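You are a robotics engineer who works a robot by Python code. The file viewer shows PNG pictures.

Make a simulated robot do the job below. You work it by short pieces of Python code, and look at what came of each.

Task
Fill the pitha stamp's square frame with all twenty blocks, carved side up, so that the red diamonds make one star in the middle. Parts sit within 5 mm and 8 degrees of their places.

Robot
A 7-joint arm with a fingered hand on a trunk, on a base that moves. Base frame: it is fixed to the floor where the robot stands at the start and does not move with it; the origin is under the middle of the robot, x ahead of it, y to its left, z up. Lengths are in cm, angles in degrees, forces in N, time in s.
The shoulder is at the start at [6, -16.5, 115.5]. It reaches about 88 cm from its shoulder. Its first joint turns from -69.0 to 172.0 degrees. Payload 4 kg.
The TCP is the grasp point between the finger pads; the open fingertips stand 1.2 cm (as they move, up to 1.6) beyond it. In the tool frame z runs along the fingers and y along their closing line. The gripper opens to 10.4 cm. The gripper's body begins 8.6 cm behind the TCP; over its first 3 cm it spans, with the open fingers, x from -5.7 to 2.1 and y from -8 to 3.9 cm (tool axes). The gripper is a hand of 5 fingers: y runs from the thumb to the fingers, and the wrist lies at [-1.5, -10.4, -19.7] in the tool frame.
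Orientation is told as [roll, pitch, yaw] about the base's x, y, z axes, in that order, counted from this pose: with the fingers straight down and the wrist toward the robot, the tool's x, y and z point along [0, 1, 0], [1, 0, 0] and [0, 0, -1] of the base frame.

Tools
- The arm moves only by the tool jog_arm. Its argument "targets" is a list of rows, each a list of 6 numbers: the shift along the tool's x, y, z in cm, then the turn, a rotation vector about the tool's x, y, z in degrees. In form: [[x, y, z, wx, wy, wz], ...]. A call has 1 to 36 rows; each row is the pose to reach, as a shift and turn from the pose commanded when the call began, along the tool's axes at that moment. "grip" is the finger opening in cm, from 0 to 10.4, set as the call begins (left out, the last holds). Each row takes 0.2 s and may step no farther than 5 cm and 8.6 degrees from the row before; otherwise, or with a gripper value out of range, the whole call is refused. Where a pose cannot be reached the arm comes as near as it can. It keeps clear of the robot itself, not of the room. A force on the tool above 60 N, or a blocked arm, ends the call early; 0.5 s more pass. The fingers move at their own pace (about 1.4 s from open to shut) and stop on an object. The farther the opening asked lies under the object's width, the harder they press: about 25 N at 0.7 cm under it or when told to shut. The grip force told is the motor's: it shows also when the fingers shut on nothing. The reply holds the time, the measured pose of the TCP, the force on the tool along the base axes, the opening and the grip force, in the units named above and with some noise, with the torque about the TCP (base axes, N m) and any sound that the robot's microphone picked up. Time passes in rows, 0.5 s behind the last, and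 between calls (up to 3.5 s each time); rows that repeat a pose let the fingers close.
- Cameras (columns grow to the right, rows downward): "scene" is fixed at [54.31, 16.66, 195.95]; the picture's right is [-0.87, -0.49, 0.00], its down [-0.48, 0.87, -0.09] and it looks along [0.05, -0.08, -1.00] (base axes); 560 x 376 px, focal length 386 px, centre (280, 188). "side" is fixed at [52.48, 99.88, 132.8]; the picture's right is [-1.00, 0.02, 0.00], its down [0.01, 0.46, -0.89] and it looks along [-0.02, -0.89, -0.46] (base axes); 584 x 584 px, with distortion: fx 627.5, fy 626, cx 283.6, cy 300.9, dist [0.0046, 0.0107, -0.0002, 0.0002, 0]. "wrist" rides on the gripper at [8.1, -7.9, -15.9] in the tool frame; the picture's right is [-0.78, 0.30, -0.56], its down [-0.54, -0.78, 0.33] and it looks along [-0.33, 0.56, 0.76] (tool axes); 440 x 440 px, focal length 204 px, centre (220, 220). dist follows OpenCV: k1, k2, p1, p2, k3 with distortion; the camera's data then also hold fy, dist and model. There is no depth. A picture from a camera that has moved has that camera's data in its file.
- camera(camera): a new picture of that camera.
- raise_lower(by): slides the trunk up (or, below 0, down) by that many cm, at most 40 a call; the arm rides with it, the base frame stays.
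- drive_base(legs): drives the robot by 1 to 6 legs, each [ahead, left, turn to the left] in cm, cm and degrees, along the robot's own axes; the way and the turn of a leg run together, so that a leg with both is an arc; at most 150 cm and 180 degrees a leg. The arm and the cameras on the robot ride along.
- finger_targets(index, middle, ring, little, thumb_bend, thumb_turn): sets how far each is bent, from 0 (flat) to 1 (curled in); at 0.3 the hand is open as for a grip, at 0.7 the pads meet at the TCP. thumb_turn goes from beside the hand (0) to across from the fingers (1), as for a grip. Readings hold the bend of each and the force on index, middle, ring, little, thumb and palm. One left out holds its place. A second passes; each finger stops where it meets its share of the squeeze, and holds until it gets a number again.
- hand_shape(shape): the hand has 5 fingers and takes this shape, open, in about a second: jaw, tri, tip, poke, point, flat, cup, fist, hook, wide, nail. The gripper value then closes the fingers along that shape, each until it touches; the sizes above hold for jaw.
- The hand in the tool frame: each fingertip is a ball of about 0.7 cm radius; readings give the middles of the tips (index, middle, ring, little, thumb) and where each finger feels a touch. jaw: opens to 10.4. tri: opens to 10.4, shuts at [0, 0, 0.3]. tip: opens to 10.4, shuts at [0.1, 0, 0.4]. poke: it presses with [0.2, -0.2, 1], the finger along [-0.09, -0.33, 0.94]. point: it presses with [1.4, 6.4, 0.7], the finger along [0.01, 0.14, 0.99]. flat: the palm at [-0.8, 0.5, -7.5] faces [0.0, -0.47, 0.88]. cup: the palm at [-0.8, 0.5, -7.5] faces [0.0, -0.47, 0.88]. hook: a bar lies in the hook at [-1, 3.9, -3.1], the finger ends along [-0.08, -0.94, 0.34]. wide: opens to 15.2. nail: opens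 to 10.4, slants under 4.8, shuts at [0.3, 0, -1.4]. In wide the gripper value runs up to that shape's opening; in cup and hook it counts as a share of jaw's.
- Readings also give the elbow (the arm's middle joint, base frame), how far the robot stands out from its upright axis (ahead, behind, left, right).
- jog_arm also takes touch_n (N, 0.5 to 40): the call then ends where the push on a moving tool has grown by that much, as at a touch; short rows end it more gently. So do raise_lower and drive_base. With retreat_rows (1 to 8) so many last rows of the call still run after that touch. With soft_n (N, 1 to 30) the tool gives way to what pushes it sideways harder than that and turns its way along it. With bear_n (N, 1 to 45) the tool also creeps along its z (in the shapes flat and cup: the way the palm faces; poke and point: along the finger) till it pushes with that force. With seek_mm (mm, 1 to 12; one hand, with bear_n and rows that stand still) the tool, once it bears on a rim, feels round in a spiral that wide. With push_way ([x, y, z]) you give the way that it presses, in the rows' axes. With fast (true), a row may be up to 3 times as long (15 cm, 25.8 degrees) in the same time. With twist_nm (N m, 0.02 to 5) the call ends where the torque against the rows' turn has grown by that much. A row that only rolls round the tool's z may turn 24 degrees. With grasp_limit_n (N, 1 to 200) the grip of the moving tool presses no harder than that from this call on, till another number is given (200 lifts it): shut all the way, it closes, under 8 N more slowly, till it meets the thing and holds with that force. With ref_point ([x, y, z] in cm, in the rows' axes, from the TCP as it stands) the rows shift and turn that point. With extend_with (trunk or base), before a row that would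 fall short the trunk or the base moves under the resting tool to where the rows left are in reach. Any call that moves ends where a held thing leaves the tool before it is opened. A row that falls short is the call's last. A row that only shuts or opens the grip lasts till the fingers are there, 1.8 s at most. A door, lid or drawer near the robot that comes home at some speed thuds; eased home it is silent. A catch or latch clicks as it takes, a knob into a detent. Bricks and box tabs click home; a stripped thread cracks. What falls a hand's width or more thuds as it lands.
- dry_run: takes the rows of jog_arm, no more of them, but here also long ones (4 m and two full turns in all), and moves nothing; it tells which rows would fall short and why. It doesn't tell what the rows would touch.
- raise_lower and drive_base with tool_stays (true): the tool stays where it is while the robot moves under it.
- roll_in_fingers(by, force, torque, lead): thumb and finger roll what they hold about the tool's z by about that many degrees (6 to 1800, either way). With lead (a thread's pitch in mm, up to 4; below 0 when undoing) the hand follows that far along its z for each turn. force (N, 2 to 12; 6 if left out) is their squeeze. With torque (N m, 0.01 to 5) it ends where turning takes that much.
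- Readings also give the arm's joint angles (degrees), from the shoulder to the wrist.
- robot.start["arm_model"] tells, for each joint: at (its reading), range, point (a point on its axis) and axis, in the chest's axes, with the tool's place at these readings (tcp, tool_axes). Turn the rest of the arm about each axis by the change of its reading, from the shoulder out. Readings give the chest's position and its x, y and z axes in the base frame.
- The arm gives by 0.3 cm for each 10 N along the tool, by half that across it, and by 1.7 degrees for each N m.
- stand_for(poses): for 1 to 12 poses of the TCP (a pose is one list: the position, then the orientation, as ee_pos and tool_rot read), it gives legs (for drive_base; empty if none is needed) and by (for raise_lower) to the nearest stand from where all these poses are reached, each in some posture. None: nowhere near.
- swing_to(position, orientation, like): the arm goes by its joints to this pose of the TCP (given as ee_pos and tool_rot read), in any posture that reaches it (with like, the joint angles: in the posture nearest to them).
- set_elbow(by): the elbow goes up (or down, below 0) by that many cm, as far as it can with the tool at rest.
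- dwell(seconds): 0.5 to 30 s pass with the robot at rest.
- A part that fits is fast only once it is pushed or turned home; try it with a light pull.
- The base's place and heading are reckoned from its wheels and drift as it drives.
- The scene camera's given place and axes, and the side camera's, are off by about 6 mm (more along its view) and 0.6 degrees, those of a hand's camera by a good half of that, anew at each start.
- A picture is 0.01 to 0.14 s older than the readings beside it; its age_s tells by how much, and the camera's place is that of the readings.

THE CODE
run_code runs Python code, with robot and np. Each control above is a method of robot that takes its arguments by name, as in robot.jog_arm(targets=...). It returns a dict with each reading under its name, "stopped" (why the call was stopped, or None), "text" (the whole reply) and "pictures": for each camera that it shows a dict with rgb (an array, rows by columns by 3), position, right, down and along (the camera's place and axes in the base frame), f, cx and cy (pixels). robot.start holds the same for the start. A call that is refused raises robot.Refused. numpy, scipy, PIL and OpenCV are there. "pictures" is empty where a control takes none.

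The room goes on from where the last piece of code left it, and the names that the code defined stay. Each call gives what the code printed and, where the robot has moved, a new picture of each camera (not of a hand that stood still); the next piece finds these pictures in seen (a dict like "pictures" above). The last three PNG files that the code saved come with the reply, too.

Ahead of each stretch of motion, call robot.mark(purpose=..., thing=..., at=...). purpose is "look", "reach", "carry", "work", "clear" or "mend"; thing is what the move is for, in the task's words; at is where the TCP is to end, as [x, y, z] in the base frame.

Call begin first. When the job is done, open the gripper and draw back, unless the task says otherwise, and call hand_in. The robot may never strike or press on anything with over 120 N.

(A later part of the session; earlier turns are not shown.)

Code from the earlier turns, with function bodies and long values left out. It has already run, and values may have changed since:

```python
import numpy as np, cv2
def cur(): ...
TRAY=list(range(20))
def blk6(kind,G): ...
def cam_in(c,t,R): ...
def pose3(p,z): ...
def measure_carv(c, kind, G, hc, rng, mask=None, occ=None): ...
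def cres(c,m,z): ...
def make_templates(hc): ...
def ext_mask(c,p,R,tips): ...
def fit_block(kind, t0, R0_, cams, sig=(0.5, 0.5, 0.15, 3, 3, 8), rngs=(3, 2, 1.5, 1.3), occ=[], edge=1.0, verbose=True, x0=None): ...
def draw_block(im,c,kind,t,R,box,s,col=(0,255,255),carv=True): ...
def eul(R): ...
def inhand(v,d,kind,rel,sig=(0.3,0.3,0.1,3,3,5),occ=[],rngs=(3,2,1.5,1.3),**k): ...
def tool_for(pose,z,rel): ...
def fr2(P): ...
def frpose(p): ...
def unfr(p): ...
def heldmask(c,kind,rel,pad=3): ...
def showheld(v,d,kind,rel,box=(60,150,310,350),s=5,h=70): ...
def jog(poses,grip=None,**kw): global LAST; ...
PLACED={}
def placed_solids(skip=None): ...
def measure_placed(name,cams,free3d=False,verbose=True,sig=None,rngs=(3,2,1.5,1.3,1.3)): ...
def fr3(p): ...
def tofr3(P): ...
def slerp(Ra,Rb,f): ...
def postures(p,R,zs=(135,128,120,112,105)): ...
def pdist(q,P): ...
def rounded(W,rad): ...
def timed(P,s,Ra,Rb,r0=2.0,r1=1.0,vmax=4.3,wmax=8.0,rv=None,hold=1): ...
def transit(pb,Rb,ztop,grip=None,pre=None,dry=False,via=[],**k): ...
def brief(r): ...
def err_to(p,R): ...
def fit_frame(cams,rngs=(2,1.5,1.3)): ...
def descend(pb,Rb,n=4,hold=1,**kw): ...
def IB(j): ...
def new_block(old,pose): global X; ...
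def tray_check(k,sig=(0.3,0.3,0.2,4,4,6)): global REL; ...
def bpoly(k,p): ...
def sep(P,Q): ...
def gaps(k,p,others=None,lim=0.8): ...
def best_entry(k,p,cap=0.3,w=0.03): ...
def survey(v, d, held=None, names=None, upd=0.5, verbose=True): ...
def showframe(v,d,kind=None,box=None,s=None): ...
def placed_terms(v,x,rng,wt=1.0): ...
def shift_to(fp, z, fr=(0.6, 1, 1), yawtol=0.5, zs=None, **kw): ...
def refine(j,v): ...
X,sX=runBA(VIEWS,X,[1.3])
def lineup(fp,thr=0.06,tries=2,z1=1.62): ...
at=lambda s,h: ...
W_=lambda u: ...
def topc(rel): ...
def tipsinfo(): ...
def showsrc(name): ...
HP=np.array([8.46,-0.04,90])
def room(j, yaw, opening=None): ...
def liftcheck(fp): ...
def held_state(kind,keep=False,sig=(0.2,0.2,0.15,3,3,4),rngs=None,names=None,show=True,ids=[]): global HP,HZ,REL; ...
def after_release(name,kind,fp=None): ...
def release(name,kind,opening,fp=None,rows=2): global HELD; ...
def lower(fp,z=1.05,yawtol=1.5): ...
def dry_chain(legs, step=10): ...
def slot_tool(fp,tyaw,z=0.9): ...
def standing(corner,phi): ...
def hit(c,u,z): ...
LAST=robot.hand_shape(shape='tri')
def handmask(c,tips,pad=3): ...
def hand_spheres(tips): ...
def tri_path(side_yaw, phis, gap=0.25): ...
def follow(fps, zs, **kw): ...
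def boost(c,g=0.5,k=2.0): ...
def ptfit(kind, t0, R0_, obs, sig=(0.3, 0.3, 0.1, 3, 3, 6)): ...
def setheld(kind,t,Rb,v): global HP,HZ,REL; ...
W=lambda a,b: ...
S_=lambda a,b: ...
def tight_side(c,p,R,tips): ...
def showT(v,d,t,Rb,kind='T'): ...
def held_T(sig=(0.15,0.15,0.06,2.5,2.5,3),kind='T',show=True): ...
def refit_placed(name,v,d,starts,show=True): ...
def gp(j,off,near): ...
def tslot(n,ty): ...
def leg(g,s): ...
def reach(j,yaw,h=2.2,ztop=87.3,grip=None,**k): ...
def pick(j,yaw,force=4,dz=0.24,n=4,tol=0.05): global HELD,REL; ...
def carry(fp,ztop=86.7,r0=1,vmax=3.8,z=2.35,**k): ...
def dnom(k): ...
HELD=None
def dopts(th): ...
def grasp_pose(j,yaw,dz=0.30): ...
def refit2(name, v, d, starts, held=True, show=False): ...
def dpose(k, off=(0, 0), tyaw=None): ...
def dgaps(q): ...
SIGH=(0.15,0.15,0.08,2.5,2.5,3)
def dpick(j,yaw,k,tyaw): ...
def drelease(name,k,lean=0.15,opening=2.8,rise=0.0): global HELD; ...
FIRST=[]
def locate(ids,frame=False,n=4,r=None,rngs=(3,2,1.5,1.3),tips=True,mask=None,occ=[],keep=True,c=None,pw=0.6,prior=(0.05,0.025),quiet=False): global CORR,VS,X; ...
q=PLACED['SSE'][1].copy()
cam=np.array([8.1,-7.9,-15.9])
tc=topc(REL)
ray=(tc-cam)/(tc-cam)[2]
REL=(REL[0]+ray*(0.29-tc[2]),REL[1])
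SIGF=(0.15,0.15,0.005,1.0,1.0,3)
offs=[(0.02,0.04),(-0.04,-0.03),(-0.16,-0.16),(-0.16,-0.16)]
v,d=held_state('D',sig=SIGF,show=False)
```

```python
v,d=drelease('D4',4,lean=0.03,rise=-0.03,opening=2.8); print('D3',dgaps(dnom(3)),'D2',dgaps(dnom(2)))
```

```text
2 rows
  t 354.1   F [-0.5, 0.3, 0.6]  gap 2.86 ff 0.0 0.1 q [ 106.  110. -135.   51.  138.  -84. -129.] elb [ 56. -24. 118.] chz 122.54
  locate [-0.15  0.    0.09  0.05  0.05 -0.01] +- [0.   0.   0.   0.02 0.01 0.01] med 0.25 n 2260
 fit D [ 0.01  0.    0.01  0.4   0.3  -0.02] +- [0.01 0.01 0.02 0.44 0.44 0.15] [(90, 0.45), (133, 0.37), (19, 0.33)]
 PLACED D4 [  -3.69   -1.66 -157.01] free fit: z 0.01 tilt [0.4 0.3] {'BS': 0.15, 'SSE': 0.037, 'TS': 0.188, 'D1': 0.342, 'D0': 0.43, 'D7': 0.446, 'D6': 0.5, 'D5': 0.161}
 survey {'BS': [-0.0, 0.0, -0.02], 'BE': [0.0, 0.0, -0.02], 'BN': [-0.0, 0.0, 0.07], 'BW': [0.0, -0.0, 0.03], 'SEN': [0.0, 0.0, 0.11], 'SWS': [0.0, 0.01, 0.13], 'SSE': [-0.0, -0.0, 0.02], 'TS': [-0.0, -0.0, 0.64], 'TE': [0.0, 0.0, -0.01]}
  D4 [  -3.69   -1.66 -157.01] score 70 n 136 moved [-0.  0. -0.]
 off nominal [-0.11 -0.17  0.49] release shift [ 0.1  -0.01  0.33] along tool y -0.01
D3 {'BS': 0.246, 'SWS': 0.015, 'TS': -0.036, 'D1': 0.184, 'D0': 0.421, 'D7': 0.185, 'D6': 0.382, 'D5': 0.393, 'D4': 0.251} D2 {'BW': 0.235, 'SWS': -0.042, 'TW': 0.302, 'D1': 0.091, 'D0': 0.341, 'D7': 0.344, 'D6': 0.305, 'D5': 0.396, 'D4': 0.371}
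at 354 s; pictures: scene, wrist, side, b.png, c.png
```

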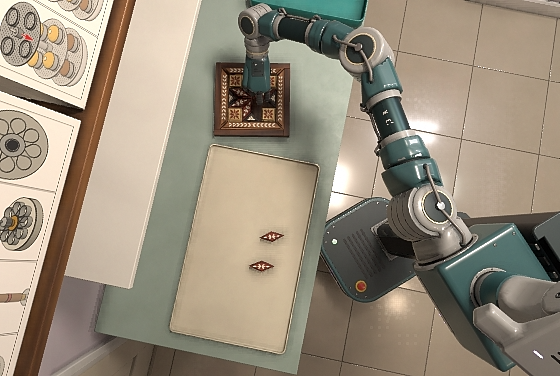

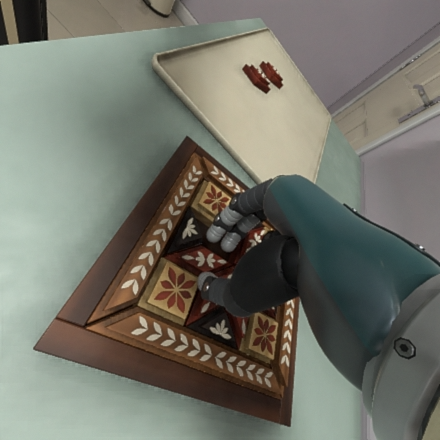

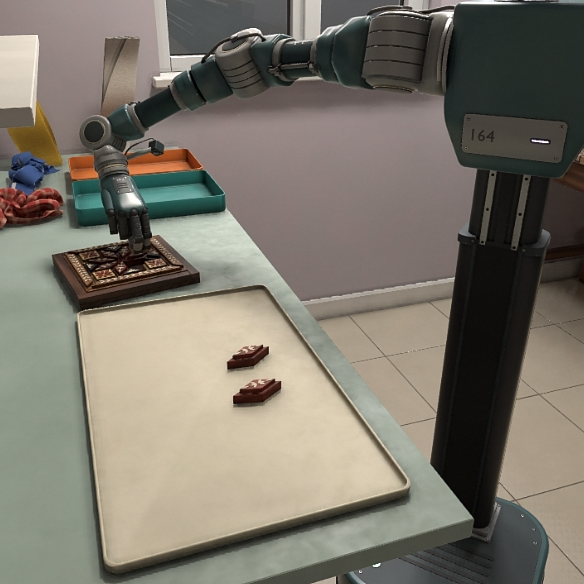

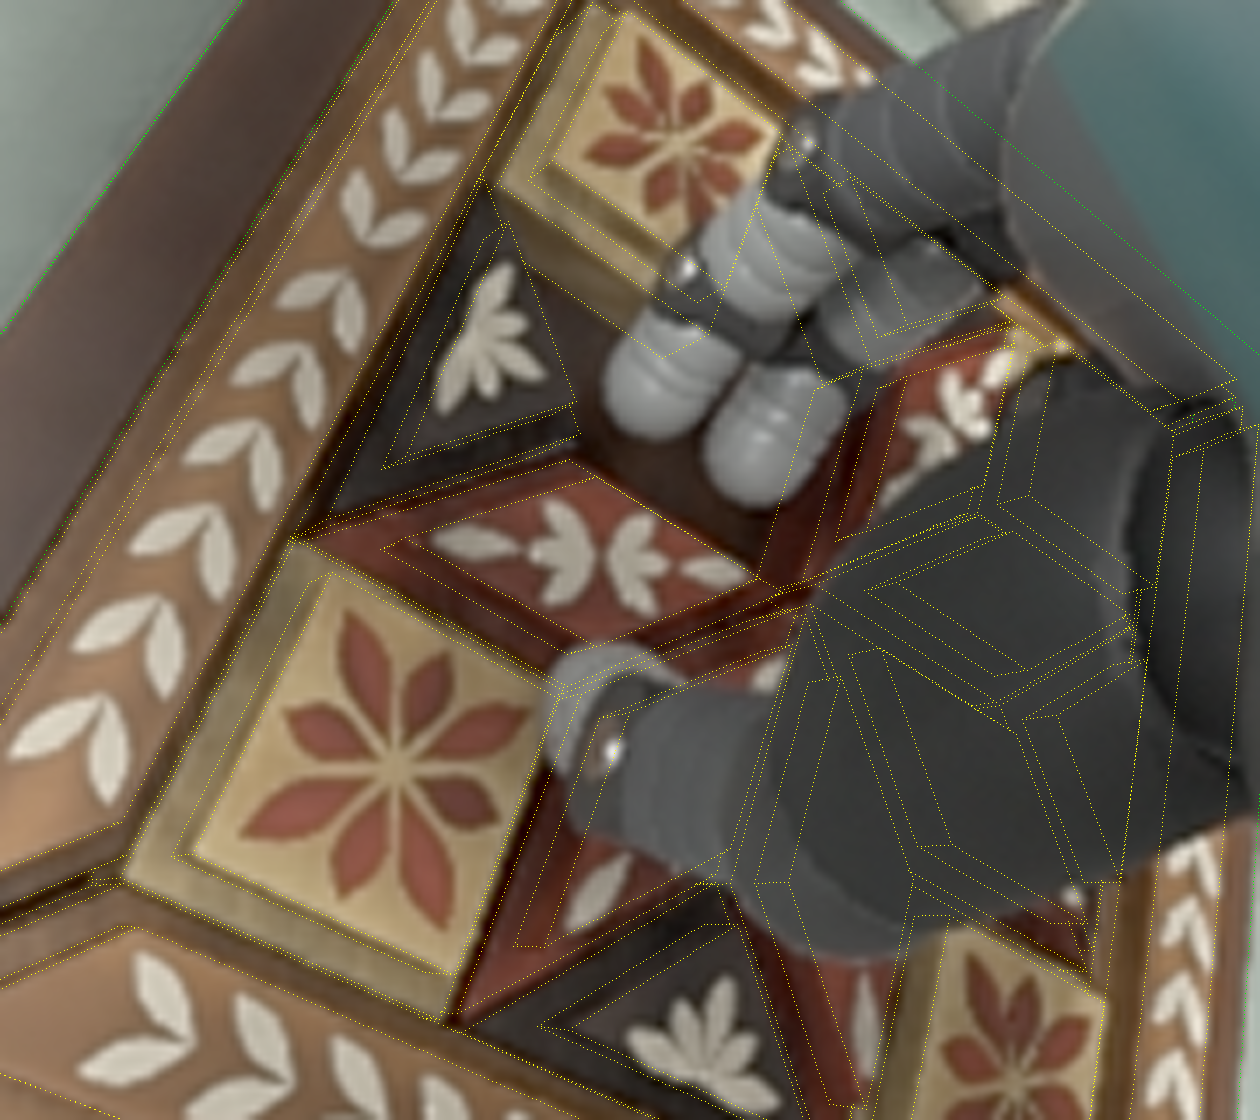

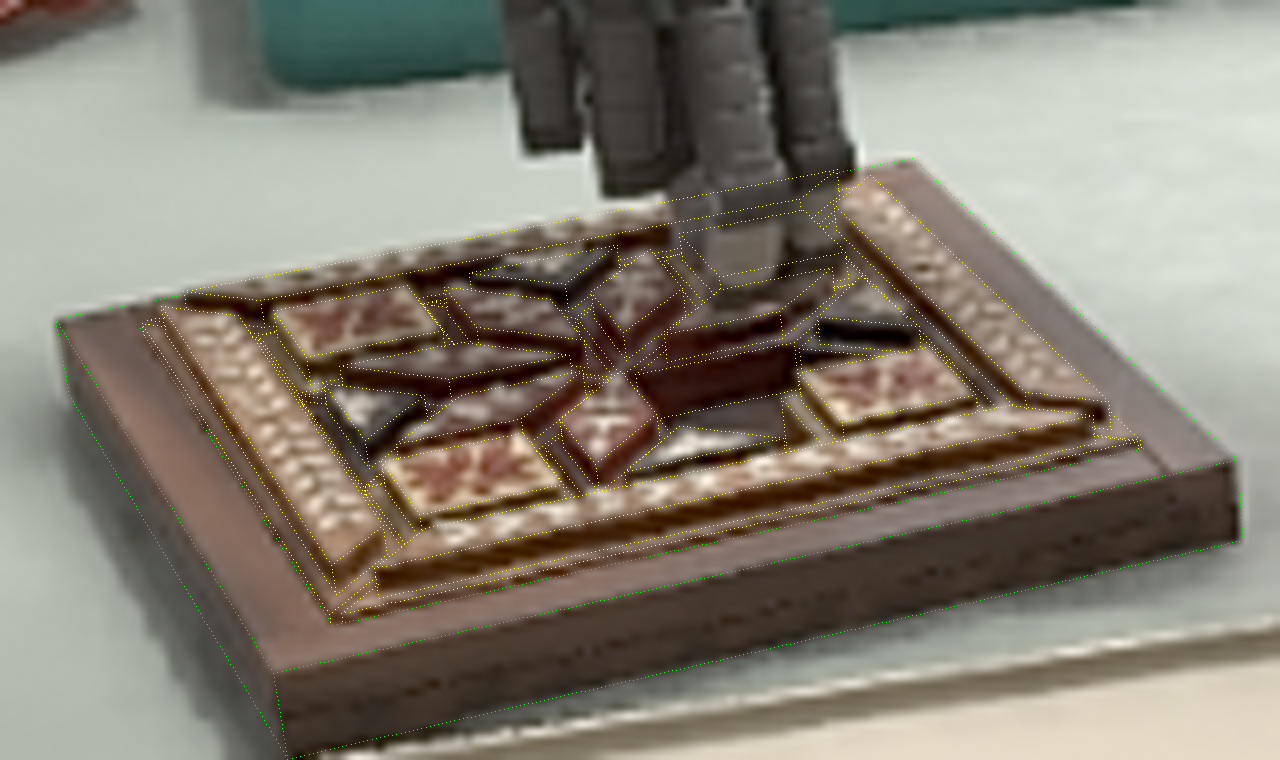

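```python
print([(j['range']) for j in robot.start['arm_model']['joints']] if isinstance(robot.start['arm_model'],dict) and 'joints' in robot.start['arm_model'] else robot.start['arm_model'])
def leg(j,y,k,ty):
    pg,Rg=grasp_pose(j,y); s=slot_tool(dnom(k),ty,1.0); sh=(s[0]+[0,0,3],s[1])
    return [(pg+[0,0,4],Rg),(pg,Rg),(pg+[0,0,4],Rg),sh,s,sh]
up=[(cur()[0]+[0,0,3],cur()[1])]
for a,b in [((3,102,3,45),(5,95,2,0)),((5,95,3,45),(3,102,2,0))]:
    print(a,dry_chain(up+leg(*a)[:5]))
    print(a,b,dry_chain(up+leg(*a)[:1]+leg(*a)[3:4]+leg(*b)[:5],step=14))
```

```text
{'at': [-5.77, 126.66, 7.54, 129.03, 86.95, -42.42, 57.12], 'range': [[-66.0, 170.0], [-23.0, 147.0], [-147.0, 147.0], [2.0, 144.0], [-164.0, 164.0], [-115.0, 115.0], [-172.0, 172.0]], 'point': [[5.84, -9.13, 0.03], [5.84, -16.13, 0.05], [6.44, -24.3, 6.14], [9.85, -43.19, 20.35], [18.74, -38.55, 17.49], [34.78, -26.26, 9.41], [38.1, -26.28, 5.03]], 'axis': [[0.0, -1.0, 0.0032], [-0.9951, 0.0003, 0.0991], [0.0592, -0.8003, 0.5966], [-0.0517, 0.5944, 0.8025], [0.7371, 0.5649, -0.3709], [0.6701, -0.5399, 0.5094], [0.6031, -0.004, -0.7976]], 'slides': [False, False, False, False, False, False, False], 'tcp': [45.26, -24.86, -10.3], 'tool_axes': [[-0.0003, 1.0, -0.0053], [1.0, 0.0003, 0.0017], [0.0017, -0.0053, -1.0]]}
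(3, 102, 3, 45) (13, 'every row is in reach')
(3, 102, 3, 45) (5, 95, 2, 0) (19, 'every row is in reach')
(5, 95, 3, 45) (15, 'every row is in reach')
(5, 95, 3, 45) (3, 102, 2, 0) (18, 'every row is in reach')
at 354 s; pictures: scene, wrist, side
```

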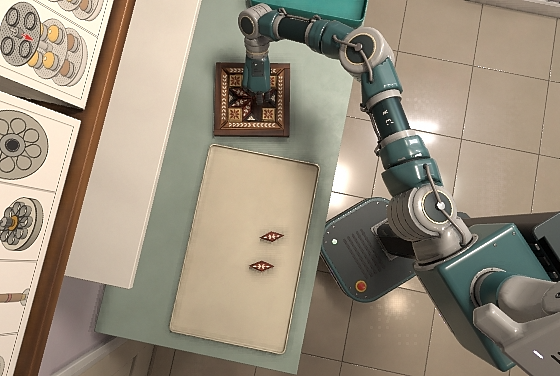

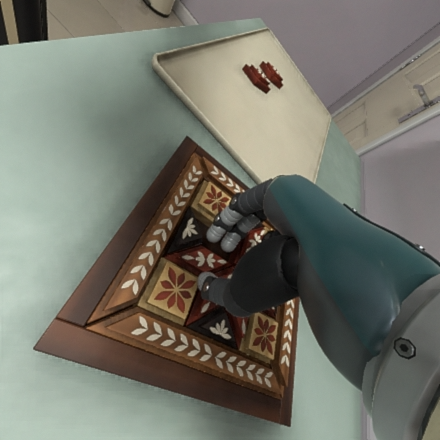

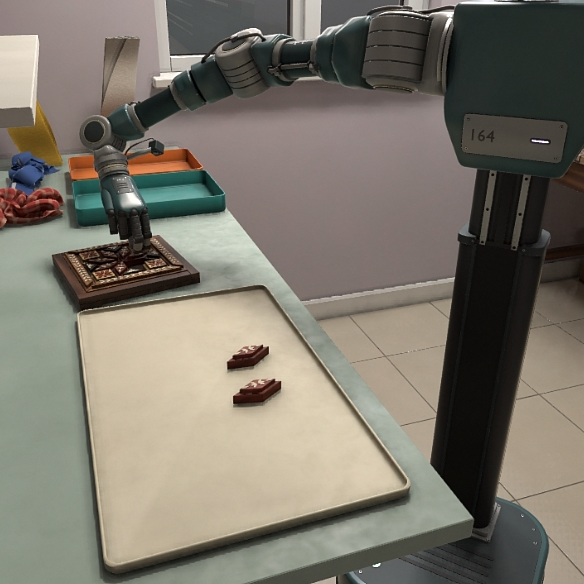

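```python
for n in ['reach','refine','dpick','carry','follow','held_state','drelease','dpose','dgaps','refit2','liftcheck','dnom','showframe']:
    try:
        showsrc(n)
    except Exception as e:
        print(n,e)
print(TRAY, HELD, cur())
```

```text
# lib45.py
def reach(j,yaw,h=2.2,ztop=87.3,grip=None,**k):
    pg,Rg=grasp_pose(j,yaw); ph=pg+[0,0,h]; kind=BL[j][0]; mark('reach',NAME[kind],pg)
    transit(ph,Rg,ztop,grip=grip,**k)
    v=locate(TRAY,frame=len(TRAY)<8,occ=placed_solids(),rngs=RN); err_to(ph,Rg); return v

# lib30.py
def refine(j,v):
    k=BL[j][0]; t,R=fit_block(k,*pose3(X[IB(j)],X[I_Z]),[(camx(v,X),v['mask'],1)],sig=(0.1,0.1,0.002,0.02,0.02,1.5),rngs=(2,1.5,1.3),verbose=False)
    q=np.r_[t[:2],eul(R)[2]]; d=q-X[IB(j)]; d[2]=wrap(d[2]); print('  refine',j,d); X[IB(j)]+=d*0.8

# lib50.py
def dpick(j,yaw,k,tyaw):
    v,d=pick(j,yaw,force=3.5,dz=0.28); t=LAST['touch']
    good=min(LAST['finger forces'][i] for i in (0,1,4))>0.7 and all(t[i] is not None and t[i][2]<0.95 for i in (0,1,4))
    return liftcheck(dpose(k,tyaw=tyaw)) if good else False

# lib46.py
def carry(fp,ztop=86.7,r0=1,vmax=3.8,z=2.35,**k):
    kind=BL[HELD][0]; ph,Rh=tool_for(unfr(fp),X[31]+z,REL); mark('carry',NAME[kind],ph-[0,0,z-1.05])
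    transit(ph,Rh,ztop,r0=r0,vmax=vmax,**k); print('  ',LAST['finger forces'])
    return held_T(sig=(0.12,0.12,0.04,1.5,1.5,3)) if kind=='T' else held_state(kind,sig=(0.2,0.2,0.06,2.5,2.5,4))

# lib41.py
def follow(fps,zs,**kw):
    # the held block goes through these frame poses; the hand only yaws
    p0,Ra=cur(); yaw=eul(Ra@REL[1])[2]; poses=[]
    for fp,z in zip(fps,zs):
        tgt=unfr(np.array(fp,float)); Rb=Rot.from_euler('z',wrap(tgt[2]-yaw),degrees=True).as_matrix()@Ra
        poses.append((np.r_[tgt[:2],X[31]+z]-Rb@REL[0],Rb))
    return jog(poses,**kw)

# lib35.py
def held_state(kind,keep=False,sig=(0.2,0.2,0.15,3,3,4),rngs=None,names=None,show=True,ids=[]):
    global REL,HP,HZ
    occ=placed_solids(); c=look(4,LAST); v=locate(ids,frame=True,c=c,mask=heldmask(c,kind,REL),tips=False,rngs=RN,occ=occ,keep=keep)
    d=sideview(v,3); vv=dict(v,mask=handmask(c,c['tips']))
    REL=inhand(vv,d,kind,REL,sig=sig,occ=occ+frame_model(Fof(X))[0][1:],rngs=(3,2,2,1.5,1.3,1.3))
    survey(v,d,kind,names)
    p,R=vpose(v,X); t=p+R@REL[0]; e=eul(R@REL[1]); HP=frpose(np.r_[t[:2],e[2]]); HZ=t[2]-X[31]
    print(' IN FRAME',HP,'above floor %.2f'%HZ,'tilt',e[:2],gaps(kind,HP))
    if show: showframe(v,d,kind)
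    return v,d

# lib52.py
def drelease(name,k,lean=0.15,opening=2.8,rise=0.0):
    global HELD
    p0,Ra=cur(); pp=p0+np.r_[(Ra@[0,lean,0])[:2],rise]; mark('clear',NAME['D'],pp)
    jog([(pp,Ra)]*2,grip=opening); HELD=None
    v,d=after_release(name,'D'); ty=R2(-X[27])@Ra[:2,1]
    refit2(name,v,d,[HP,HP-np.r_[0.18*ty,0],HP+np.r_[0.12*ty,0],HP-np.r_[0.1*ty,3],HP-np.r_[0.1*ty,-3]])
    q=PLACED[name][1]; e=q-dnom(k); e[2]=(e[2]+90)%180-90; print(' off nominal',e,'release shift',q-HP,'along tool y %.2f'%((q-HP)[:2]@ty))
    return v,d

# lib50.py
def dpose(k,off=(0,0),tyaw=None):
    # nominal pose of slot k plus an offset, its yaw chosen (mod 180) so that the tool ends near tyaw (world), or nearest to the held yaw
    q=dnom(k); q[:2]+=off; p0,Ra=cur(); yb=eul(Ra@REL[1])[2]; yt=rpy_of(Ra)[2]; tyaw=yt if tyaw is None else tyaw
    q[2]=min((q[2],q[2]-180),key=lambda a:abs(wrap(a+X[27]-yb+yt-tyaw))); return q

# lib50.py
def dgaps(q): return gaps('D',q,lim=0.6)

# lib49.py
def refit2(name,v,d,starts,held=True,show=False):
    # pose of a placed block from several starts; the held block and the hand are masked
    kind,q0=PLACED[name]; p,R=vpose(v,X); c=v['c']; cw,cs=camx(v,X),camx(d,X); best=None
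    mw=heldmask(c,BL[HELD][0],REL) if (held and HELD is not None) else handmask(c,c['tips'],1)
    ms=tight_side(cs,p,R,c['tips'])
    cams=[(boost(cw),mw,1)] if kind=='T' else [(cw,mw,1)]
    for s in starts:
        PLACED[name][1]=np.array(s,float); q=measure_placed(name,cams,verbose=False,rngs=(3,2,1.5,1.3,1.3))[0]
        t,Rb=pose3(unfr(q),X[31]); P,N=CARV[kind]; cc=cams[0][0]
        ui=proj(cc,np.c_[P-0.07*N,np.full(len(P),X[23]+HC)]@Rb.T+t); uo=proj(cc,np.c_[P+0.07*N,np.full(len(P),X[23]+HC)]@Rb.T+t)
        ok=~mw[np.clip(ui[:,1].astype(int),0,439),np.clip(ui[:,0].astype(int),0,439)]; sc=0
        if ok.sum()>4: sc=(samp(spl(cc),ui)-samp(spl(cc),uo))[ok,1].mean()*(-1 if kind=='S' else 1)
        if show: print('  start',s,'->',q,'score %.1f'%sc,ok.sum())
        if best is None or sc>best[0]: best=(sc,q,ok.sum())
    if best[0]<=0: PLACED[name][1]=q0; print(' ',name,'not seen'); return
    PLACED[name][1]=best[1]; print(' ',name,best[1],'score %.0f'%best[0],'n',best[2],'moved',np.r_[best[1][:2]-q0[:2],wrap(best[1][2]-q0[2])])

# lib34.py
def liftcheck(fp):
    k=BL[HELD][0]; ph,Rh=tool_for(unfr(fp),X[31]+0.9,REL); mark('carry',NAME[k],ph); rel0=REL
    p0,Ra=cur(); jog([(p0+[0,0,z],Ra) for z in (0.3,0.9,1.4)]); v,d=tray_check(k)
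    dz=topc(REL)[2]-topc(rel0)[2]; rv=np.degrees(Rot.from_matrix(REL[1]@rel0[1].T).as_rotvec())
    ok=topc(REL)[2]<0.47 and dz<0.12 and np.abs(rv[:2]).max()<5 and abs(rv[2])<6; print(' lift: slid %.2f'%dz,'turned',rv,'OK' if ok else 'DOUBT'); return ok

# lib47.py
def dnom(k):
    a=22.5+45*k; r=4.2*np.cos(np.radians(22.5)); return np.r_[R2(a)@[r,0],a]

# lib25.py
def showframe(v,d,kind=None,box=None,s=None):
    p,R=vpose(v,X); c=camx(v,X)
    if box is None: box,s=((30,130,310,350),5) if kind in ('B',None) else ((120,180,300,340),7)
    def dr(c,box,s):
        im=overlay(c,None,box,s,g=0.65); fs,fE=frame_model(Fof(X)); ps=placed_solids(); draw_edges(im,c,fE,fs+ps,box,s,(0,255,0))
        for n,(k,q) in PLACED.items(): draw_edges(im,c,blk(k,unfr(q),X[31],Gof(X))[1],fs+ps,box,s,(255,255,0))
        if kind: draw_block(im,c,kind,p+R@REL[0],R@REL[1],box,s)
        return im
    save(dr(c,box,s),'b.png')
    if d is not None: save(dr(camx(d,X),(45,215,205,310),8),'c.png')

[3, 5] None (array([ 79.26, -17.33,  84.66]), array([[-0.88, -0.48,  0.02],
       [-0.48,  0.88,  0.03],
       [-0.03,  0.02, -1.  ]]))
at 354 s; pictures: none, as the robot has not moved
```

```python
FIRST[:]=[3]; v=reach(3,102); refine(3,v); print(X[IB(3)], LAST['finger_gap'])
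```

```text
15 rows
  t 358.1   F [0.5, -0.3, -0.3]  gap 2.92 ff 0.0 0.0 q [  74.   96. -113.  126.   79.  -21.  -16.] elb [ 61. -18. 122.] chz 122.23
  locate [-0.07  0.14 -0.04 -0.   -0.    0.02] +- [0.01 0.01 0.01 0.02 0.02 0.02] med 0.67 n 168
  error in tool axes [-0.18 -0.09  0.17] [-0.04  0.25 -0.03]
  refine 3 [-0.01 -0.02 -0.14]
[  56.14   19.02 -145.13] 2.92
at 358 s; pictures: scene, wrist, side
```

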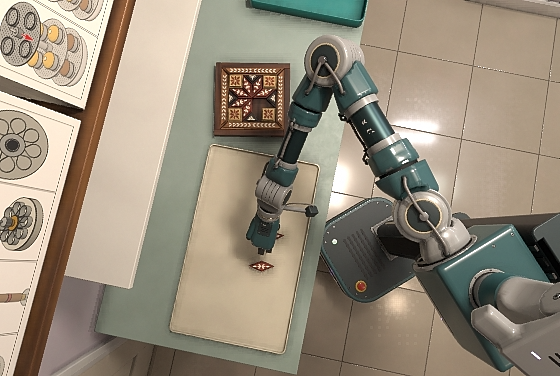

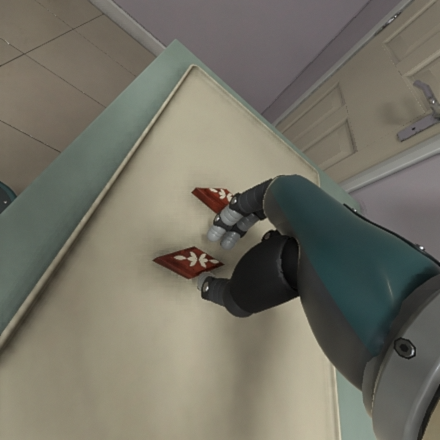

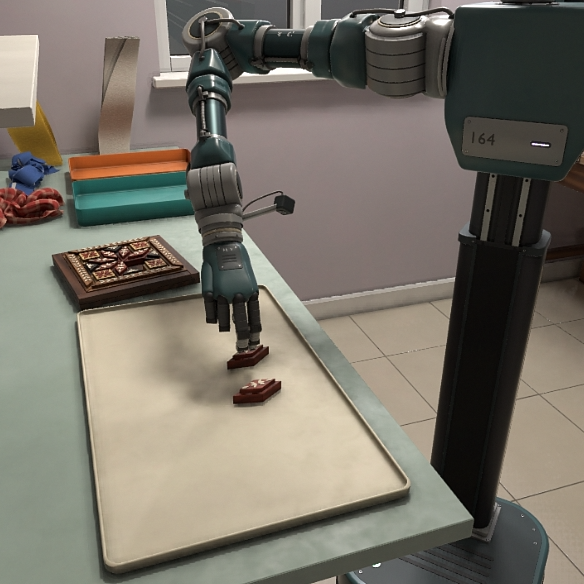

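```python
LAST['finger_gap']=2.8; ok=dpick(3,102,3,73); print(ok, LAST['finger forces'], LAST['touch']); FIRST[:]=[]
```

```text
5 rows
  t 359.5   F [0.4, 0.0, -0.4]  gap 3.37 ff 0.0 0.0 q [  73.   93. -114.  124.   75.  -18.  -13.] elb [ 62. -17. 121.] chz 122.23
  locate [-0.12  0.01 -0.01 -0.01  0.    0.  ] +- [0.01 0.01 0.01 0.02 0.02 0.02] med 0.55 n 180
  error in tool axes [-0.09  0.01 -0.18] [ 0.03  0.26 -0.13]
  open tips [[0.92, 2.41, 0.36], [-0.81, 2.36, 0.42], [-0.05, -2.52, 0.23]]
7 rows
  t 361.4   F [0.2, 0.0, 1.8] [-0.09, -0.04, 1.96] gap 1.37 ff 1.7 5.0 q [  73.   93. -114.  124.   74.  -18.  -13.] elb [ 62. -17. 121.] chz 122.23
   ['touch: [[0.88, 0.75, 0.5], [-0.83, 0.95, 0.98], -, -, [0.17, -1.56, 0.48]]']
  locate [-0.1  -0.01  0.01  0.    0.    0.  ] +- [0.01 0.03 0.03 0.02 0.02 0.02] med 0.45 n 59
  error in tool axes [-0.04 -0.02 -0.08] [-0.11  0.19 -0.06]
 fit D [ 0.2   0.23 -0.01 -0.48 -0.16  0.23] +- [0.01 0.   0.01 0.22 0.25 0.11] [(85, 0.41), (119, 0.31), (38, 0.46)]
 block at [56.09 18.72 80.63] [  -0.48   -0.16 -144.9 ]  top centre in tool [ 0.6  -0.37  0.37]
[1.7, 3.2, 0.1, 0.0, 5.0, 0.0] 3.9 [[0.94, 1.26, 0.38], [-0.9, 1.29, 0.39], [-0.03, -2.03, 0.42]]
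False [1.7, 3.2, 0.1, 0.0, 5.0, 0.0] [[0.88, 0.75, 0.5], [-0.83, 0.95, 0.98], None, None, [0.17, -1.56, 0.48]]
at 361 s; pictures: scene, wrist, side, b.png, c.png
```

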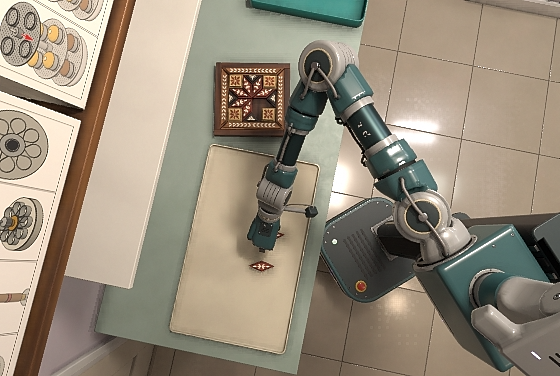

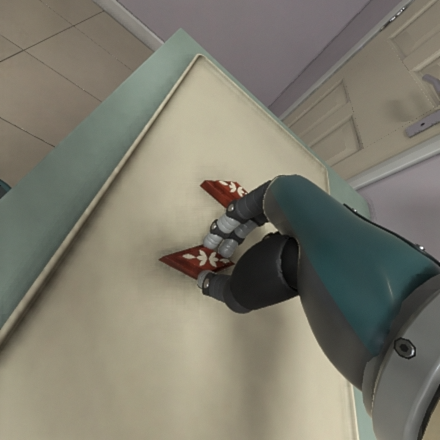

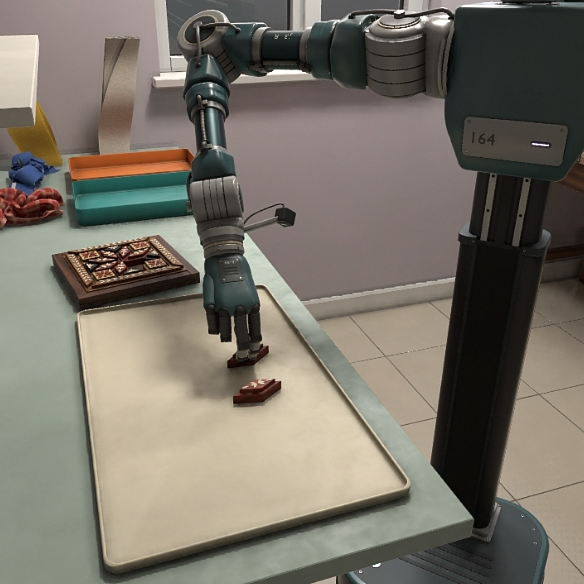

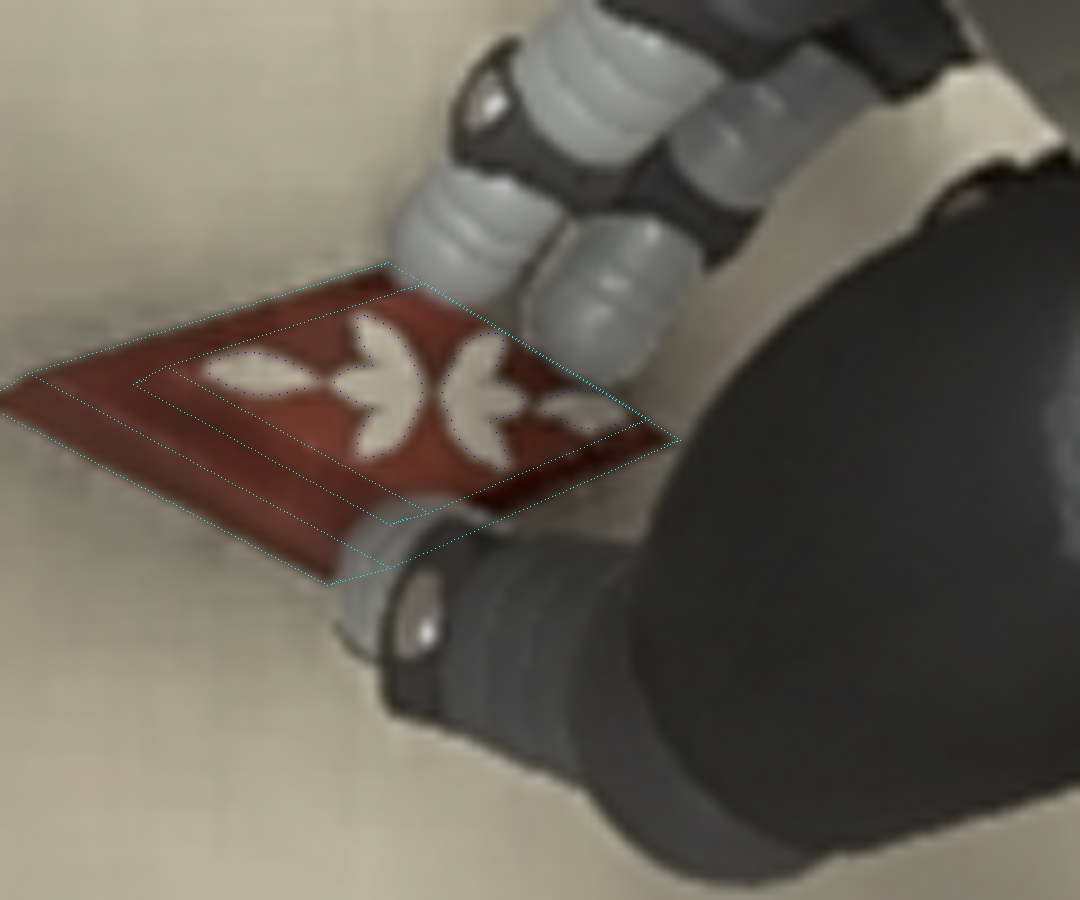

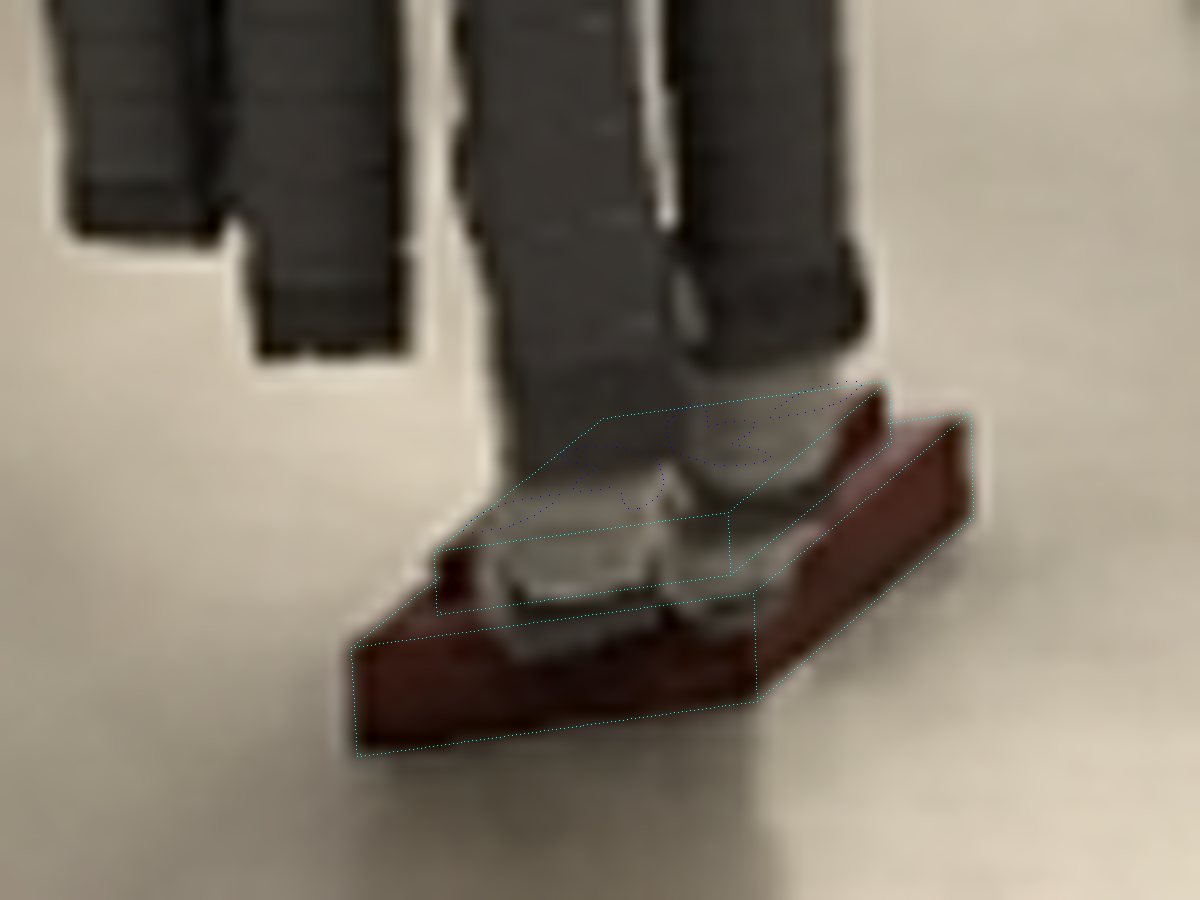

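```python
FIRST[:]=[]; ok=liftcheck(dpose(3,tyaw=73)); print(ok, LAST['finger forces'], LAST['touch'], topc(REL))
```

```text
3 rows
  t 362.3   F [0.8, 0.4, 1.0]  gap 1.54 ff 2.0 4.0 q [  73.   95. -113.  126.   76.  -20.  -14.] elb [ 61. -18. 122.] chz 122.22
   ['touch: [[0.96, 0.83, 0.49], [-0.77, 0.91, 0.78], -, -, [0.17, -1.47, 0.42]]']
  locate [-0.08 -0.01 -0.   -0.    0.    0.  ] +- [0.01 0.03 0.03 0.02 0.02 0.02] med 0.50 n 54
 fit D [-0.05 -0.04 -0.05  0.66 -1.24 -0.49] +- [0.01 0.   0.01 0.23 0.27 0.11] [(81, 0.45), (98, 0.39), (42, 0.3)]
 block at [55.88 18.6  82.01] [   0.35   -1.41 -145.41]  top centre in tool [ 0.57 -0.31  0.42]
 lift: slid 0.05 turned [1.09 0.88 0.51] OK
True [2.0, 2.1, 0.1, 0.0, 4.0, 0.0] [[0.96, 0.83, 0.49], [-0.77, 0.91, 0.78], None, None, [0.17, -1.47, 0.42]] [ 0.57 -0.31  0.42]
at 362 s; pictures: scene, wrist, side, b.png, c.png
```

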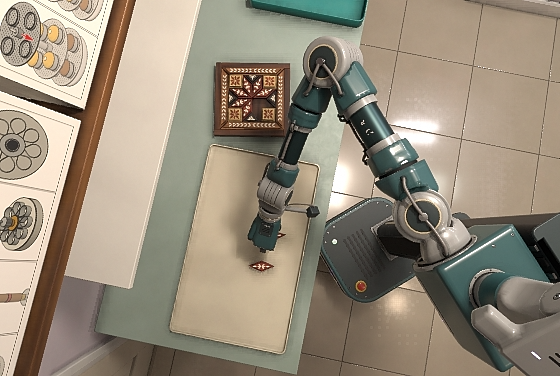

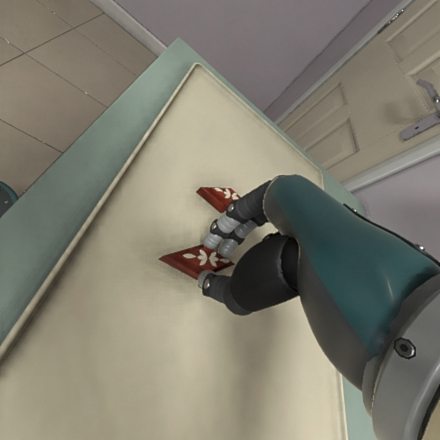

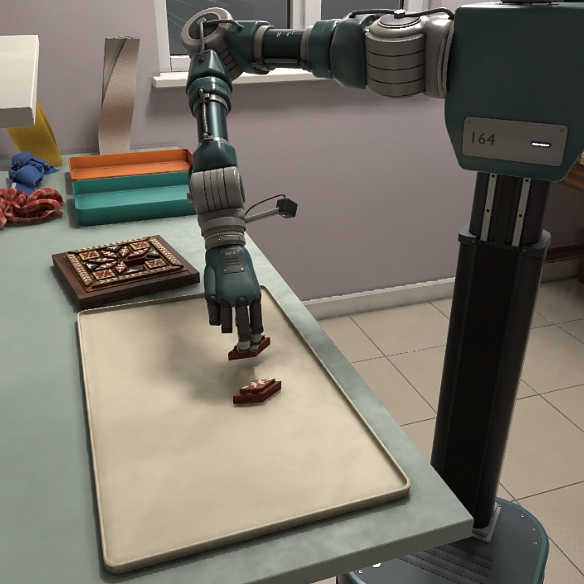

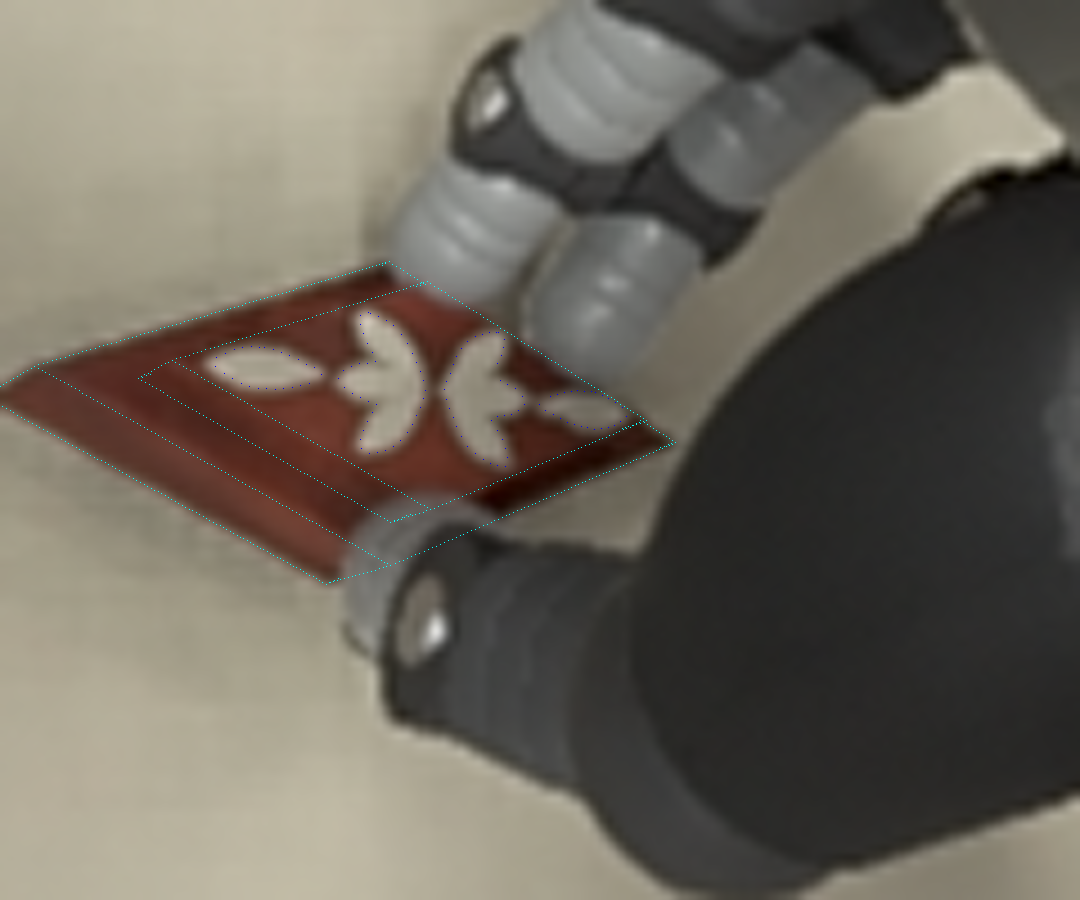

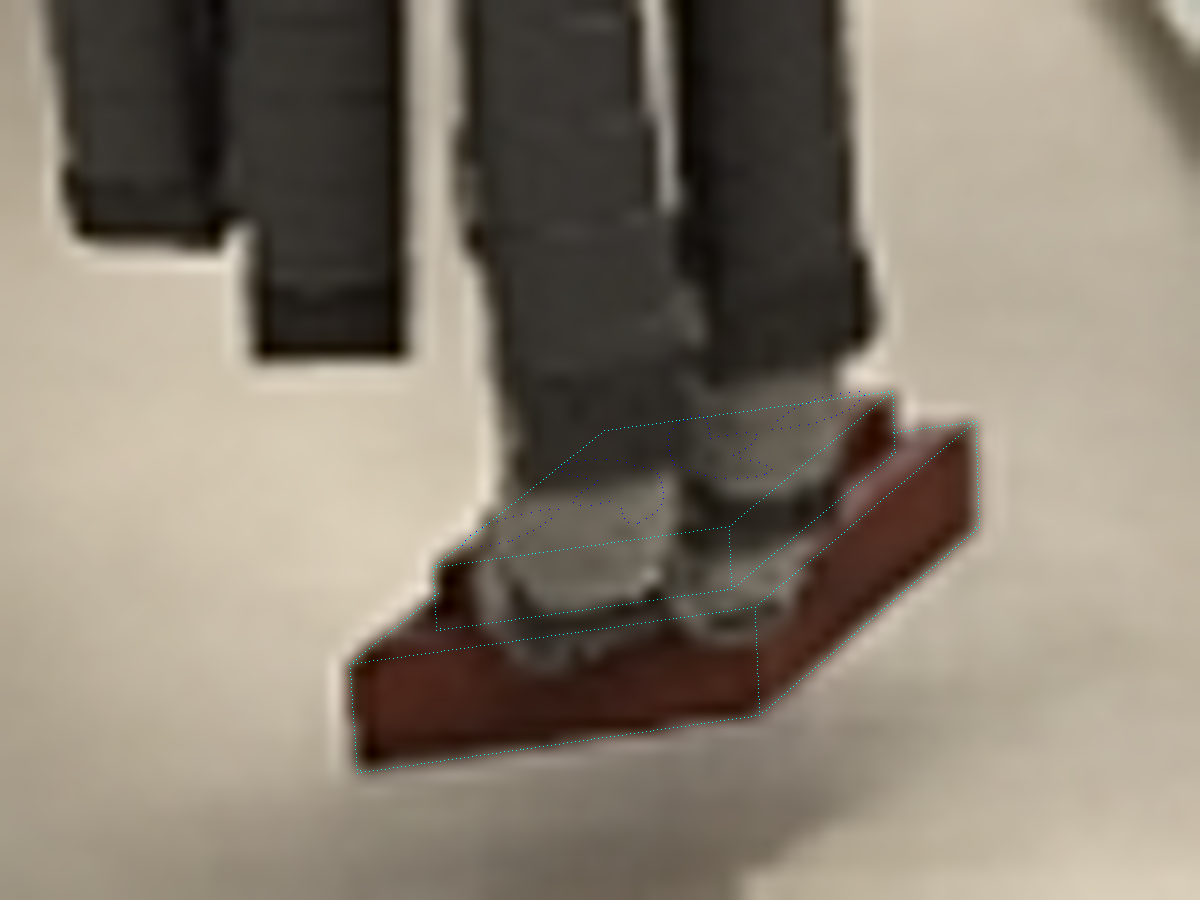

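```python
v,d=carry(dpose(3,(0.05,0.05),tyaw=73)); print(topc(REL)); print({n:np.round(q,2).tolist() for n,(k,q) in PLACED.items()})
```

```text
15 rows
  t 366.2   F [0.0, -0.1, -0.3]  gap 1.54 ff 2.0 3.9 q [  99.  129. -120.   81.  130.  -53.  -83.] elb [ 47. -30. 118.] chz 122.36
   ['touch: [[0.87, 0.81, 0.39], [-0.71, 0.86, 0.81], -, -, [0.11, -1.46, 0.4]]']
   [2.0, 1.9, 0.1, 0.1, 3.9, 0.0]
  locate [-0.04  0.03  0.11  0.02 -0.03  0.01] +- [0.   0.   0.   0.02 0.02 0.01] med 0.31 n 2318
 fit D [ 0.04  0.03  0.07  0.49 -0.39  0.24] +- [0.01 0.01 0.02 0.24 0.35 0.15] [(84, 0.57), (99, 0.37), (36, 0.35)]
 block at [ 77.46 -14.51  83.68] [   0.44   -0.22 -174.01]  top centre in tool [ 0.59 -0.35  0.34]
 survey {'BS': [-0.01, -0.01, 0.02], 'BE': [-0.0, -0.01, -0.02], 'BW': [-0.01, 0.02, 0.13], 'SWS': [-0.01, 0.02, -0.38], 'SSE': [-0.0, 0.01, 0.08], 'TS': [0.0, 0.0, -0.86], 'TE': [-0.0, -0.02, -0.82], 'TW': [-0.04, 0.02, -0.16]}
 IN FRAME [ -3.64   1.78 157.65] above floor 2.41 tilt [ 0.44 -0.22] {'BS': 0.198, 'SWS': -0.279, 'TS': 0.147, 'D1': 0.217, 'D0': 0.42, 'D7': 0.466, 'D6': 0.661, 'D5': 0.647, 'D4': 0.556}
[ 0.59 -0.35  0.34]
{'BS': [-8.44, 0.11, -89.96], 'BE': [-0.03, -8.44, -0.03], 'BN': [8.46, 0.02, 89.86], 'BW': [-0.07, 8.43, 179.96], 'SNW': [5.17, 5.18, 90.1], 'SEN': [5.17, -5.18, 89.92], 'SWS': [-4.94, 5.0, 89.24], 'SSE': [-5.18, -5.2, 90.04], 'TS': [-5.94, 0.14, -88.03], 'TN': [6.08, 0.21, 90.3], 'TE': [0.02, -6.1, -0.16], 'TW': [0.15, 6.08, -179.78], 'D1': [1.48, 3.6, 67.29], 'D0': [3.74, 1.65, -157.69], 'D7': [3.74, -1.53, 157.54], 'D6': [1.68, -3.76, 112.44], 'D5': [-1.44, -3.7, 66.05], 'D4': [-3.69, -1.66, -157.01]}
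at 366 s; pictures: scene, wrist, side, b.png, c.png
```

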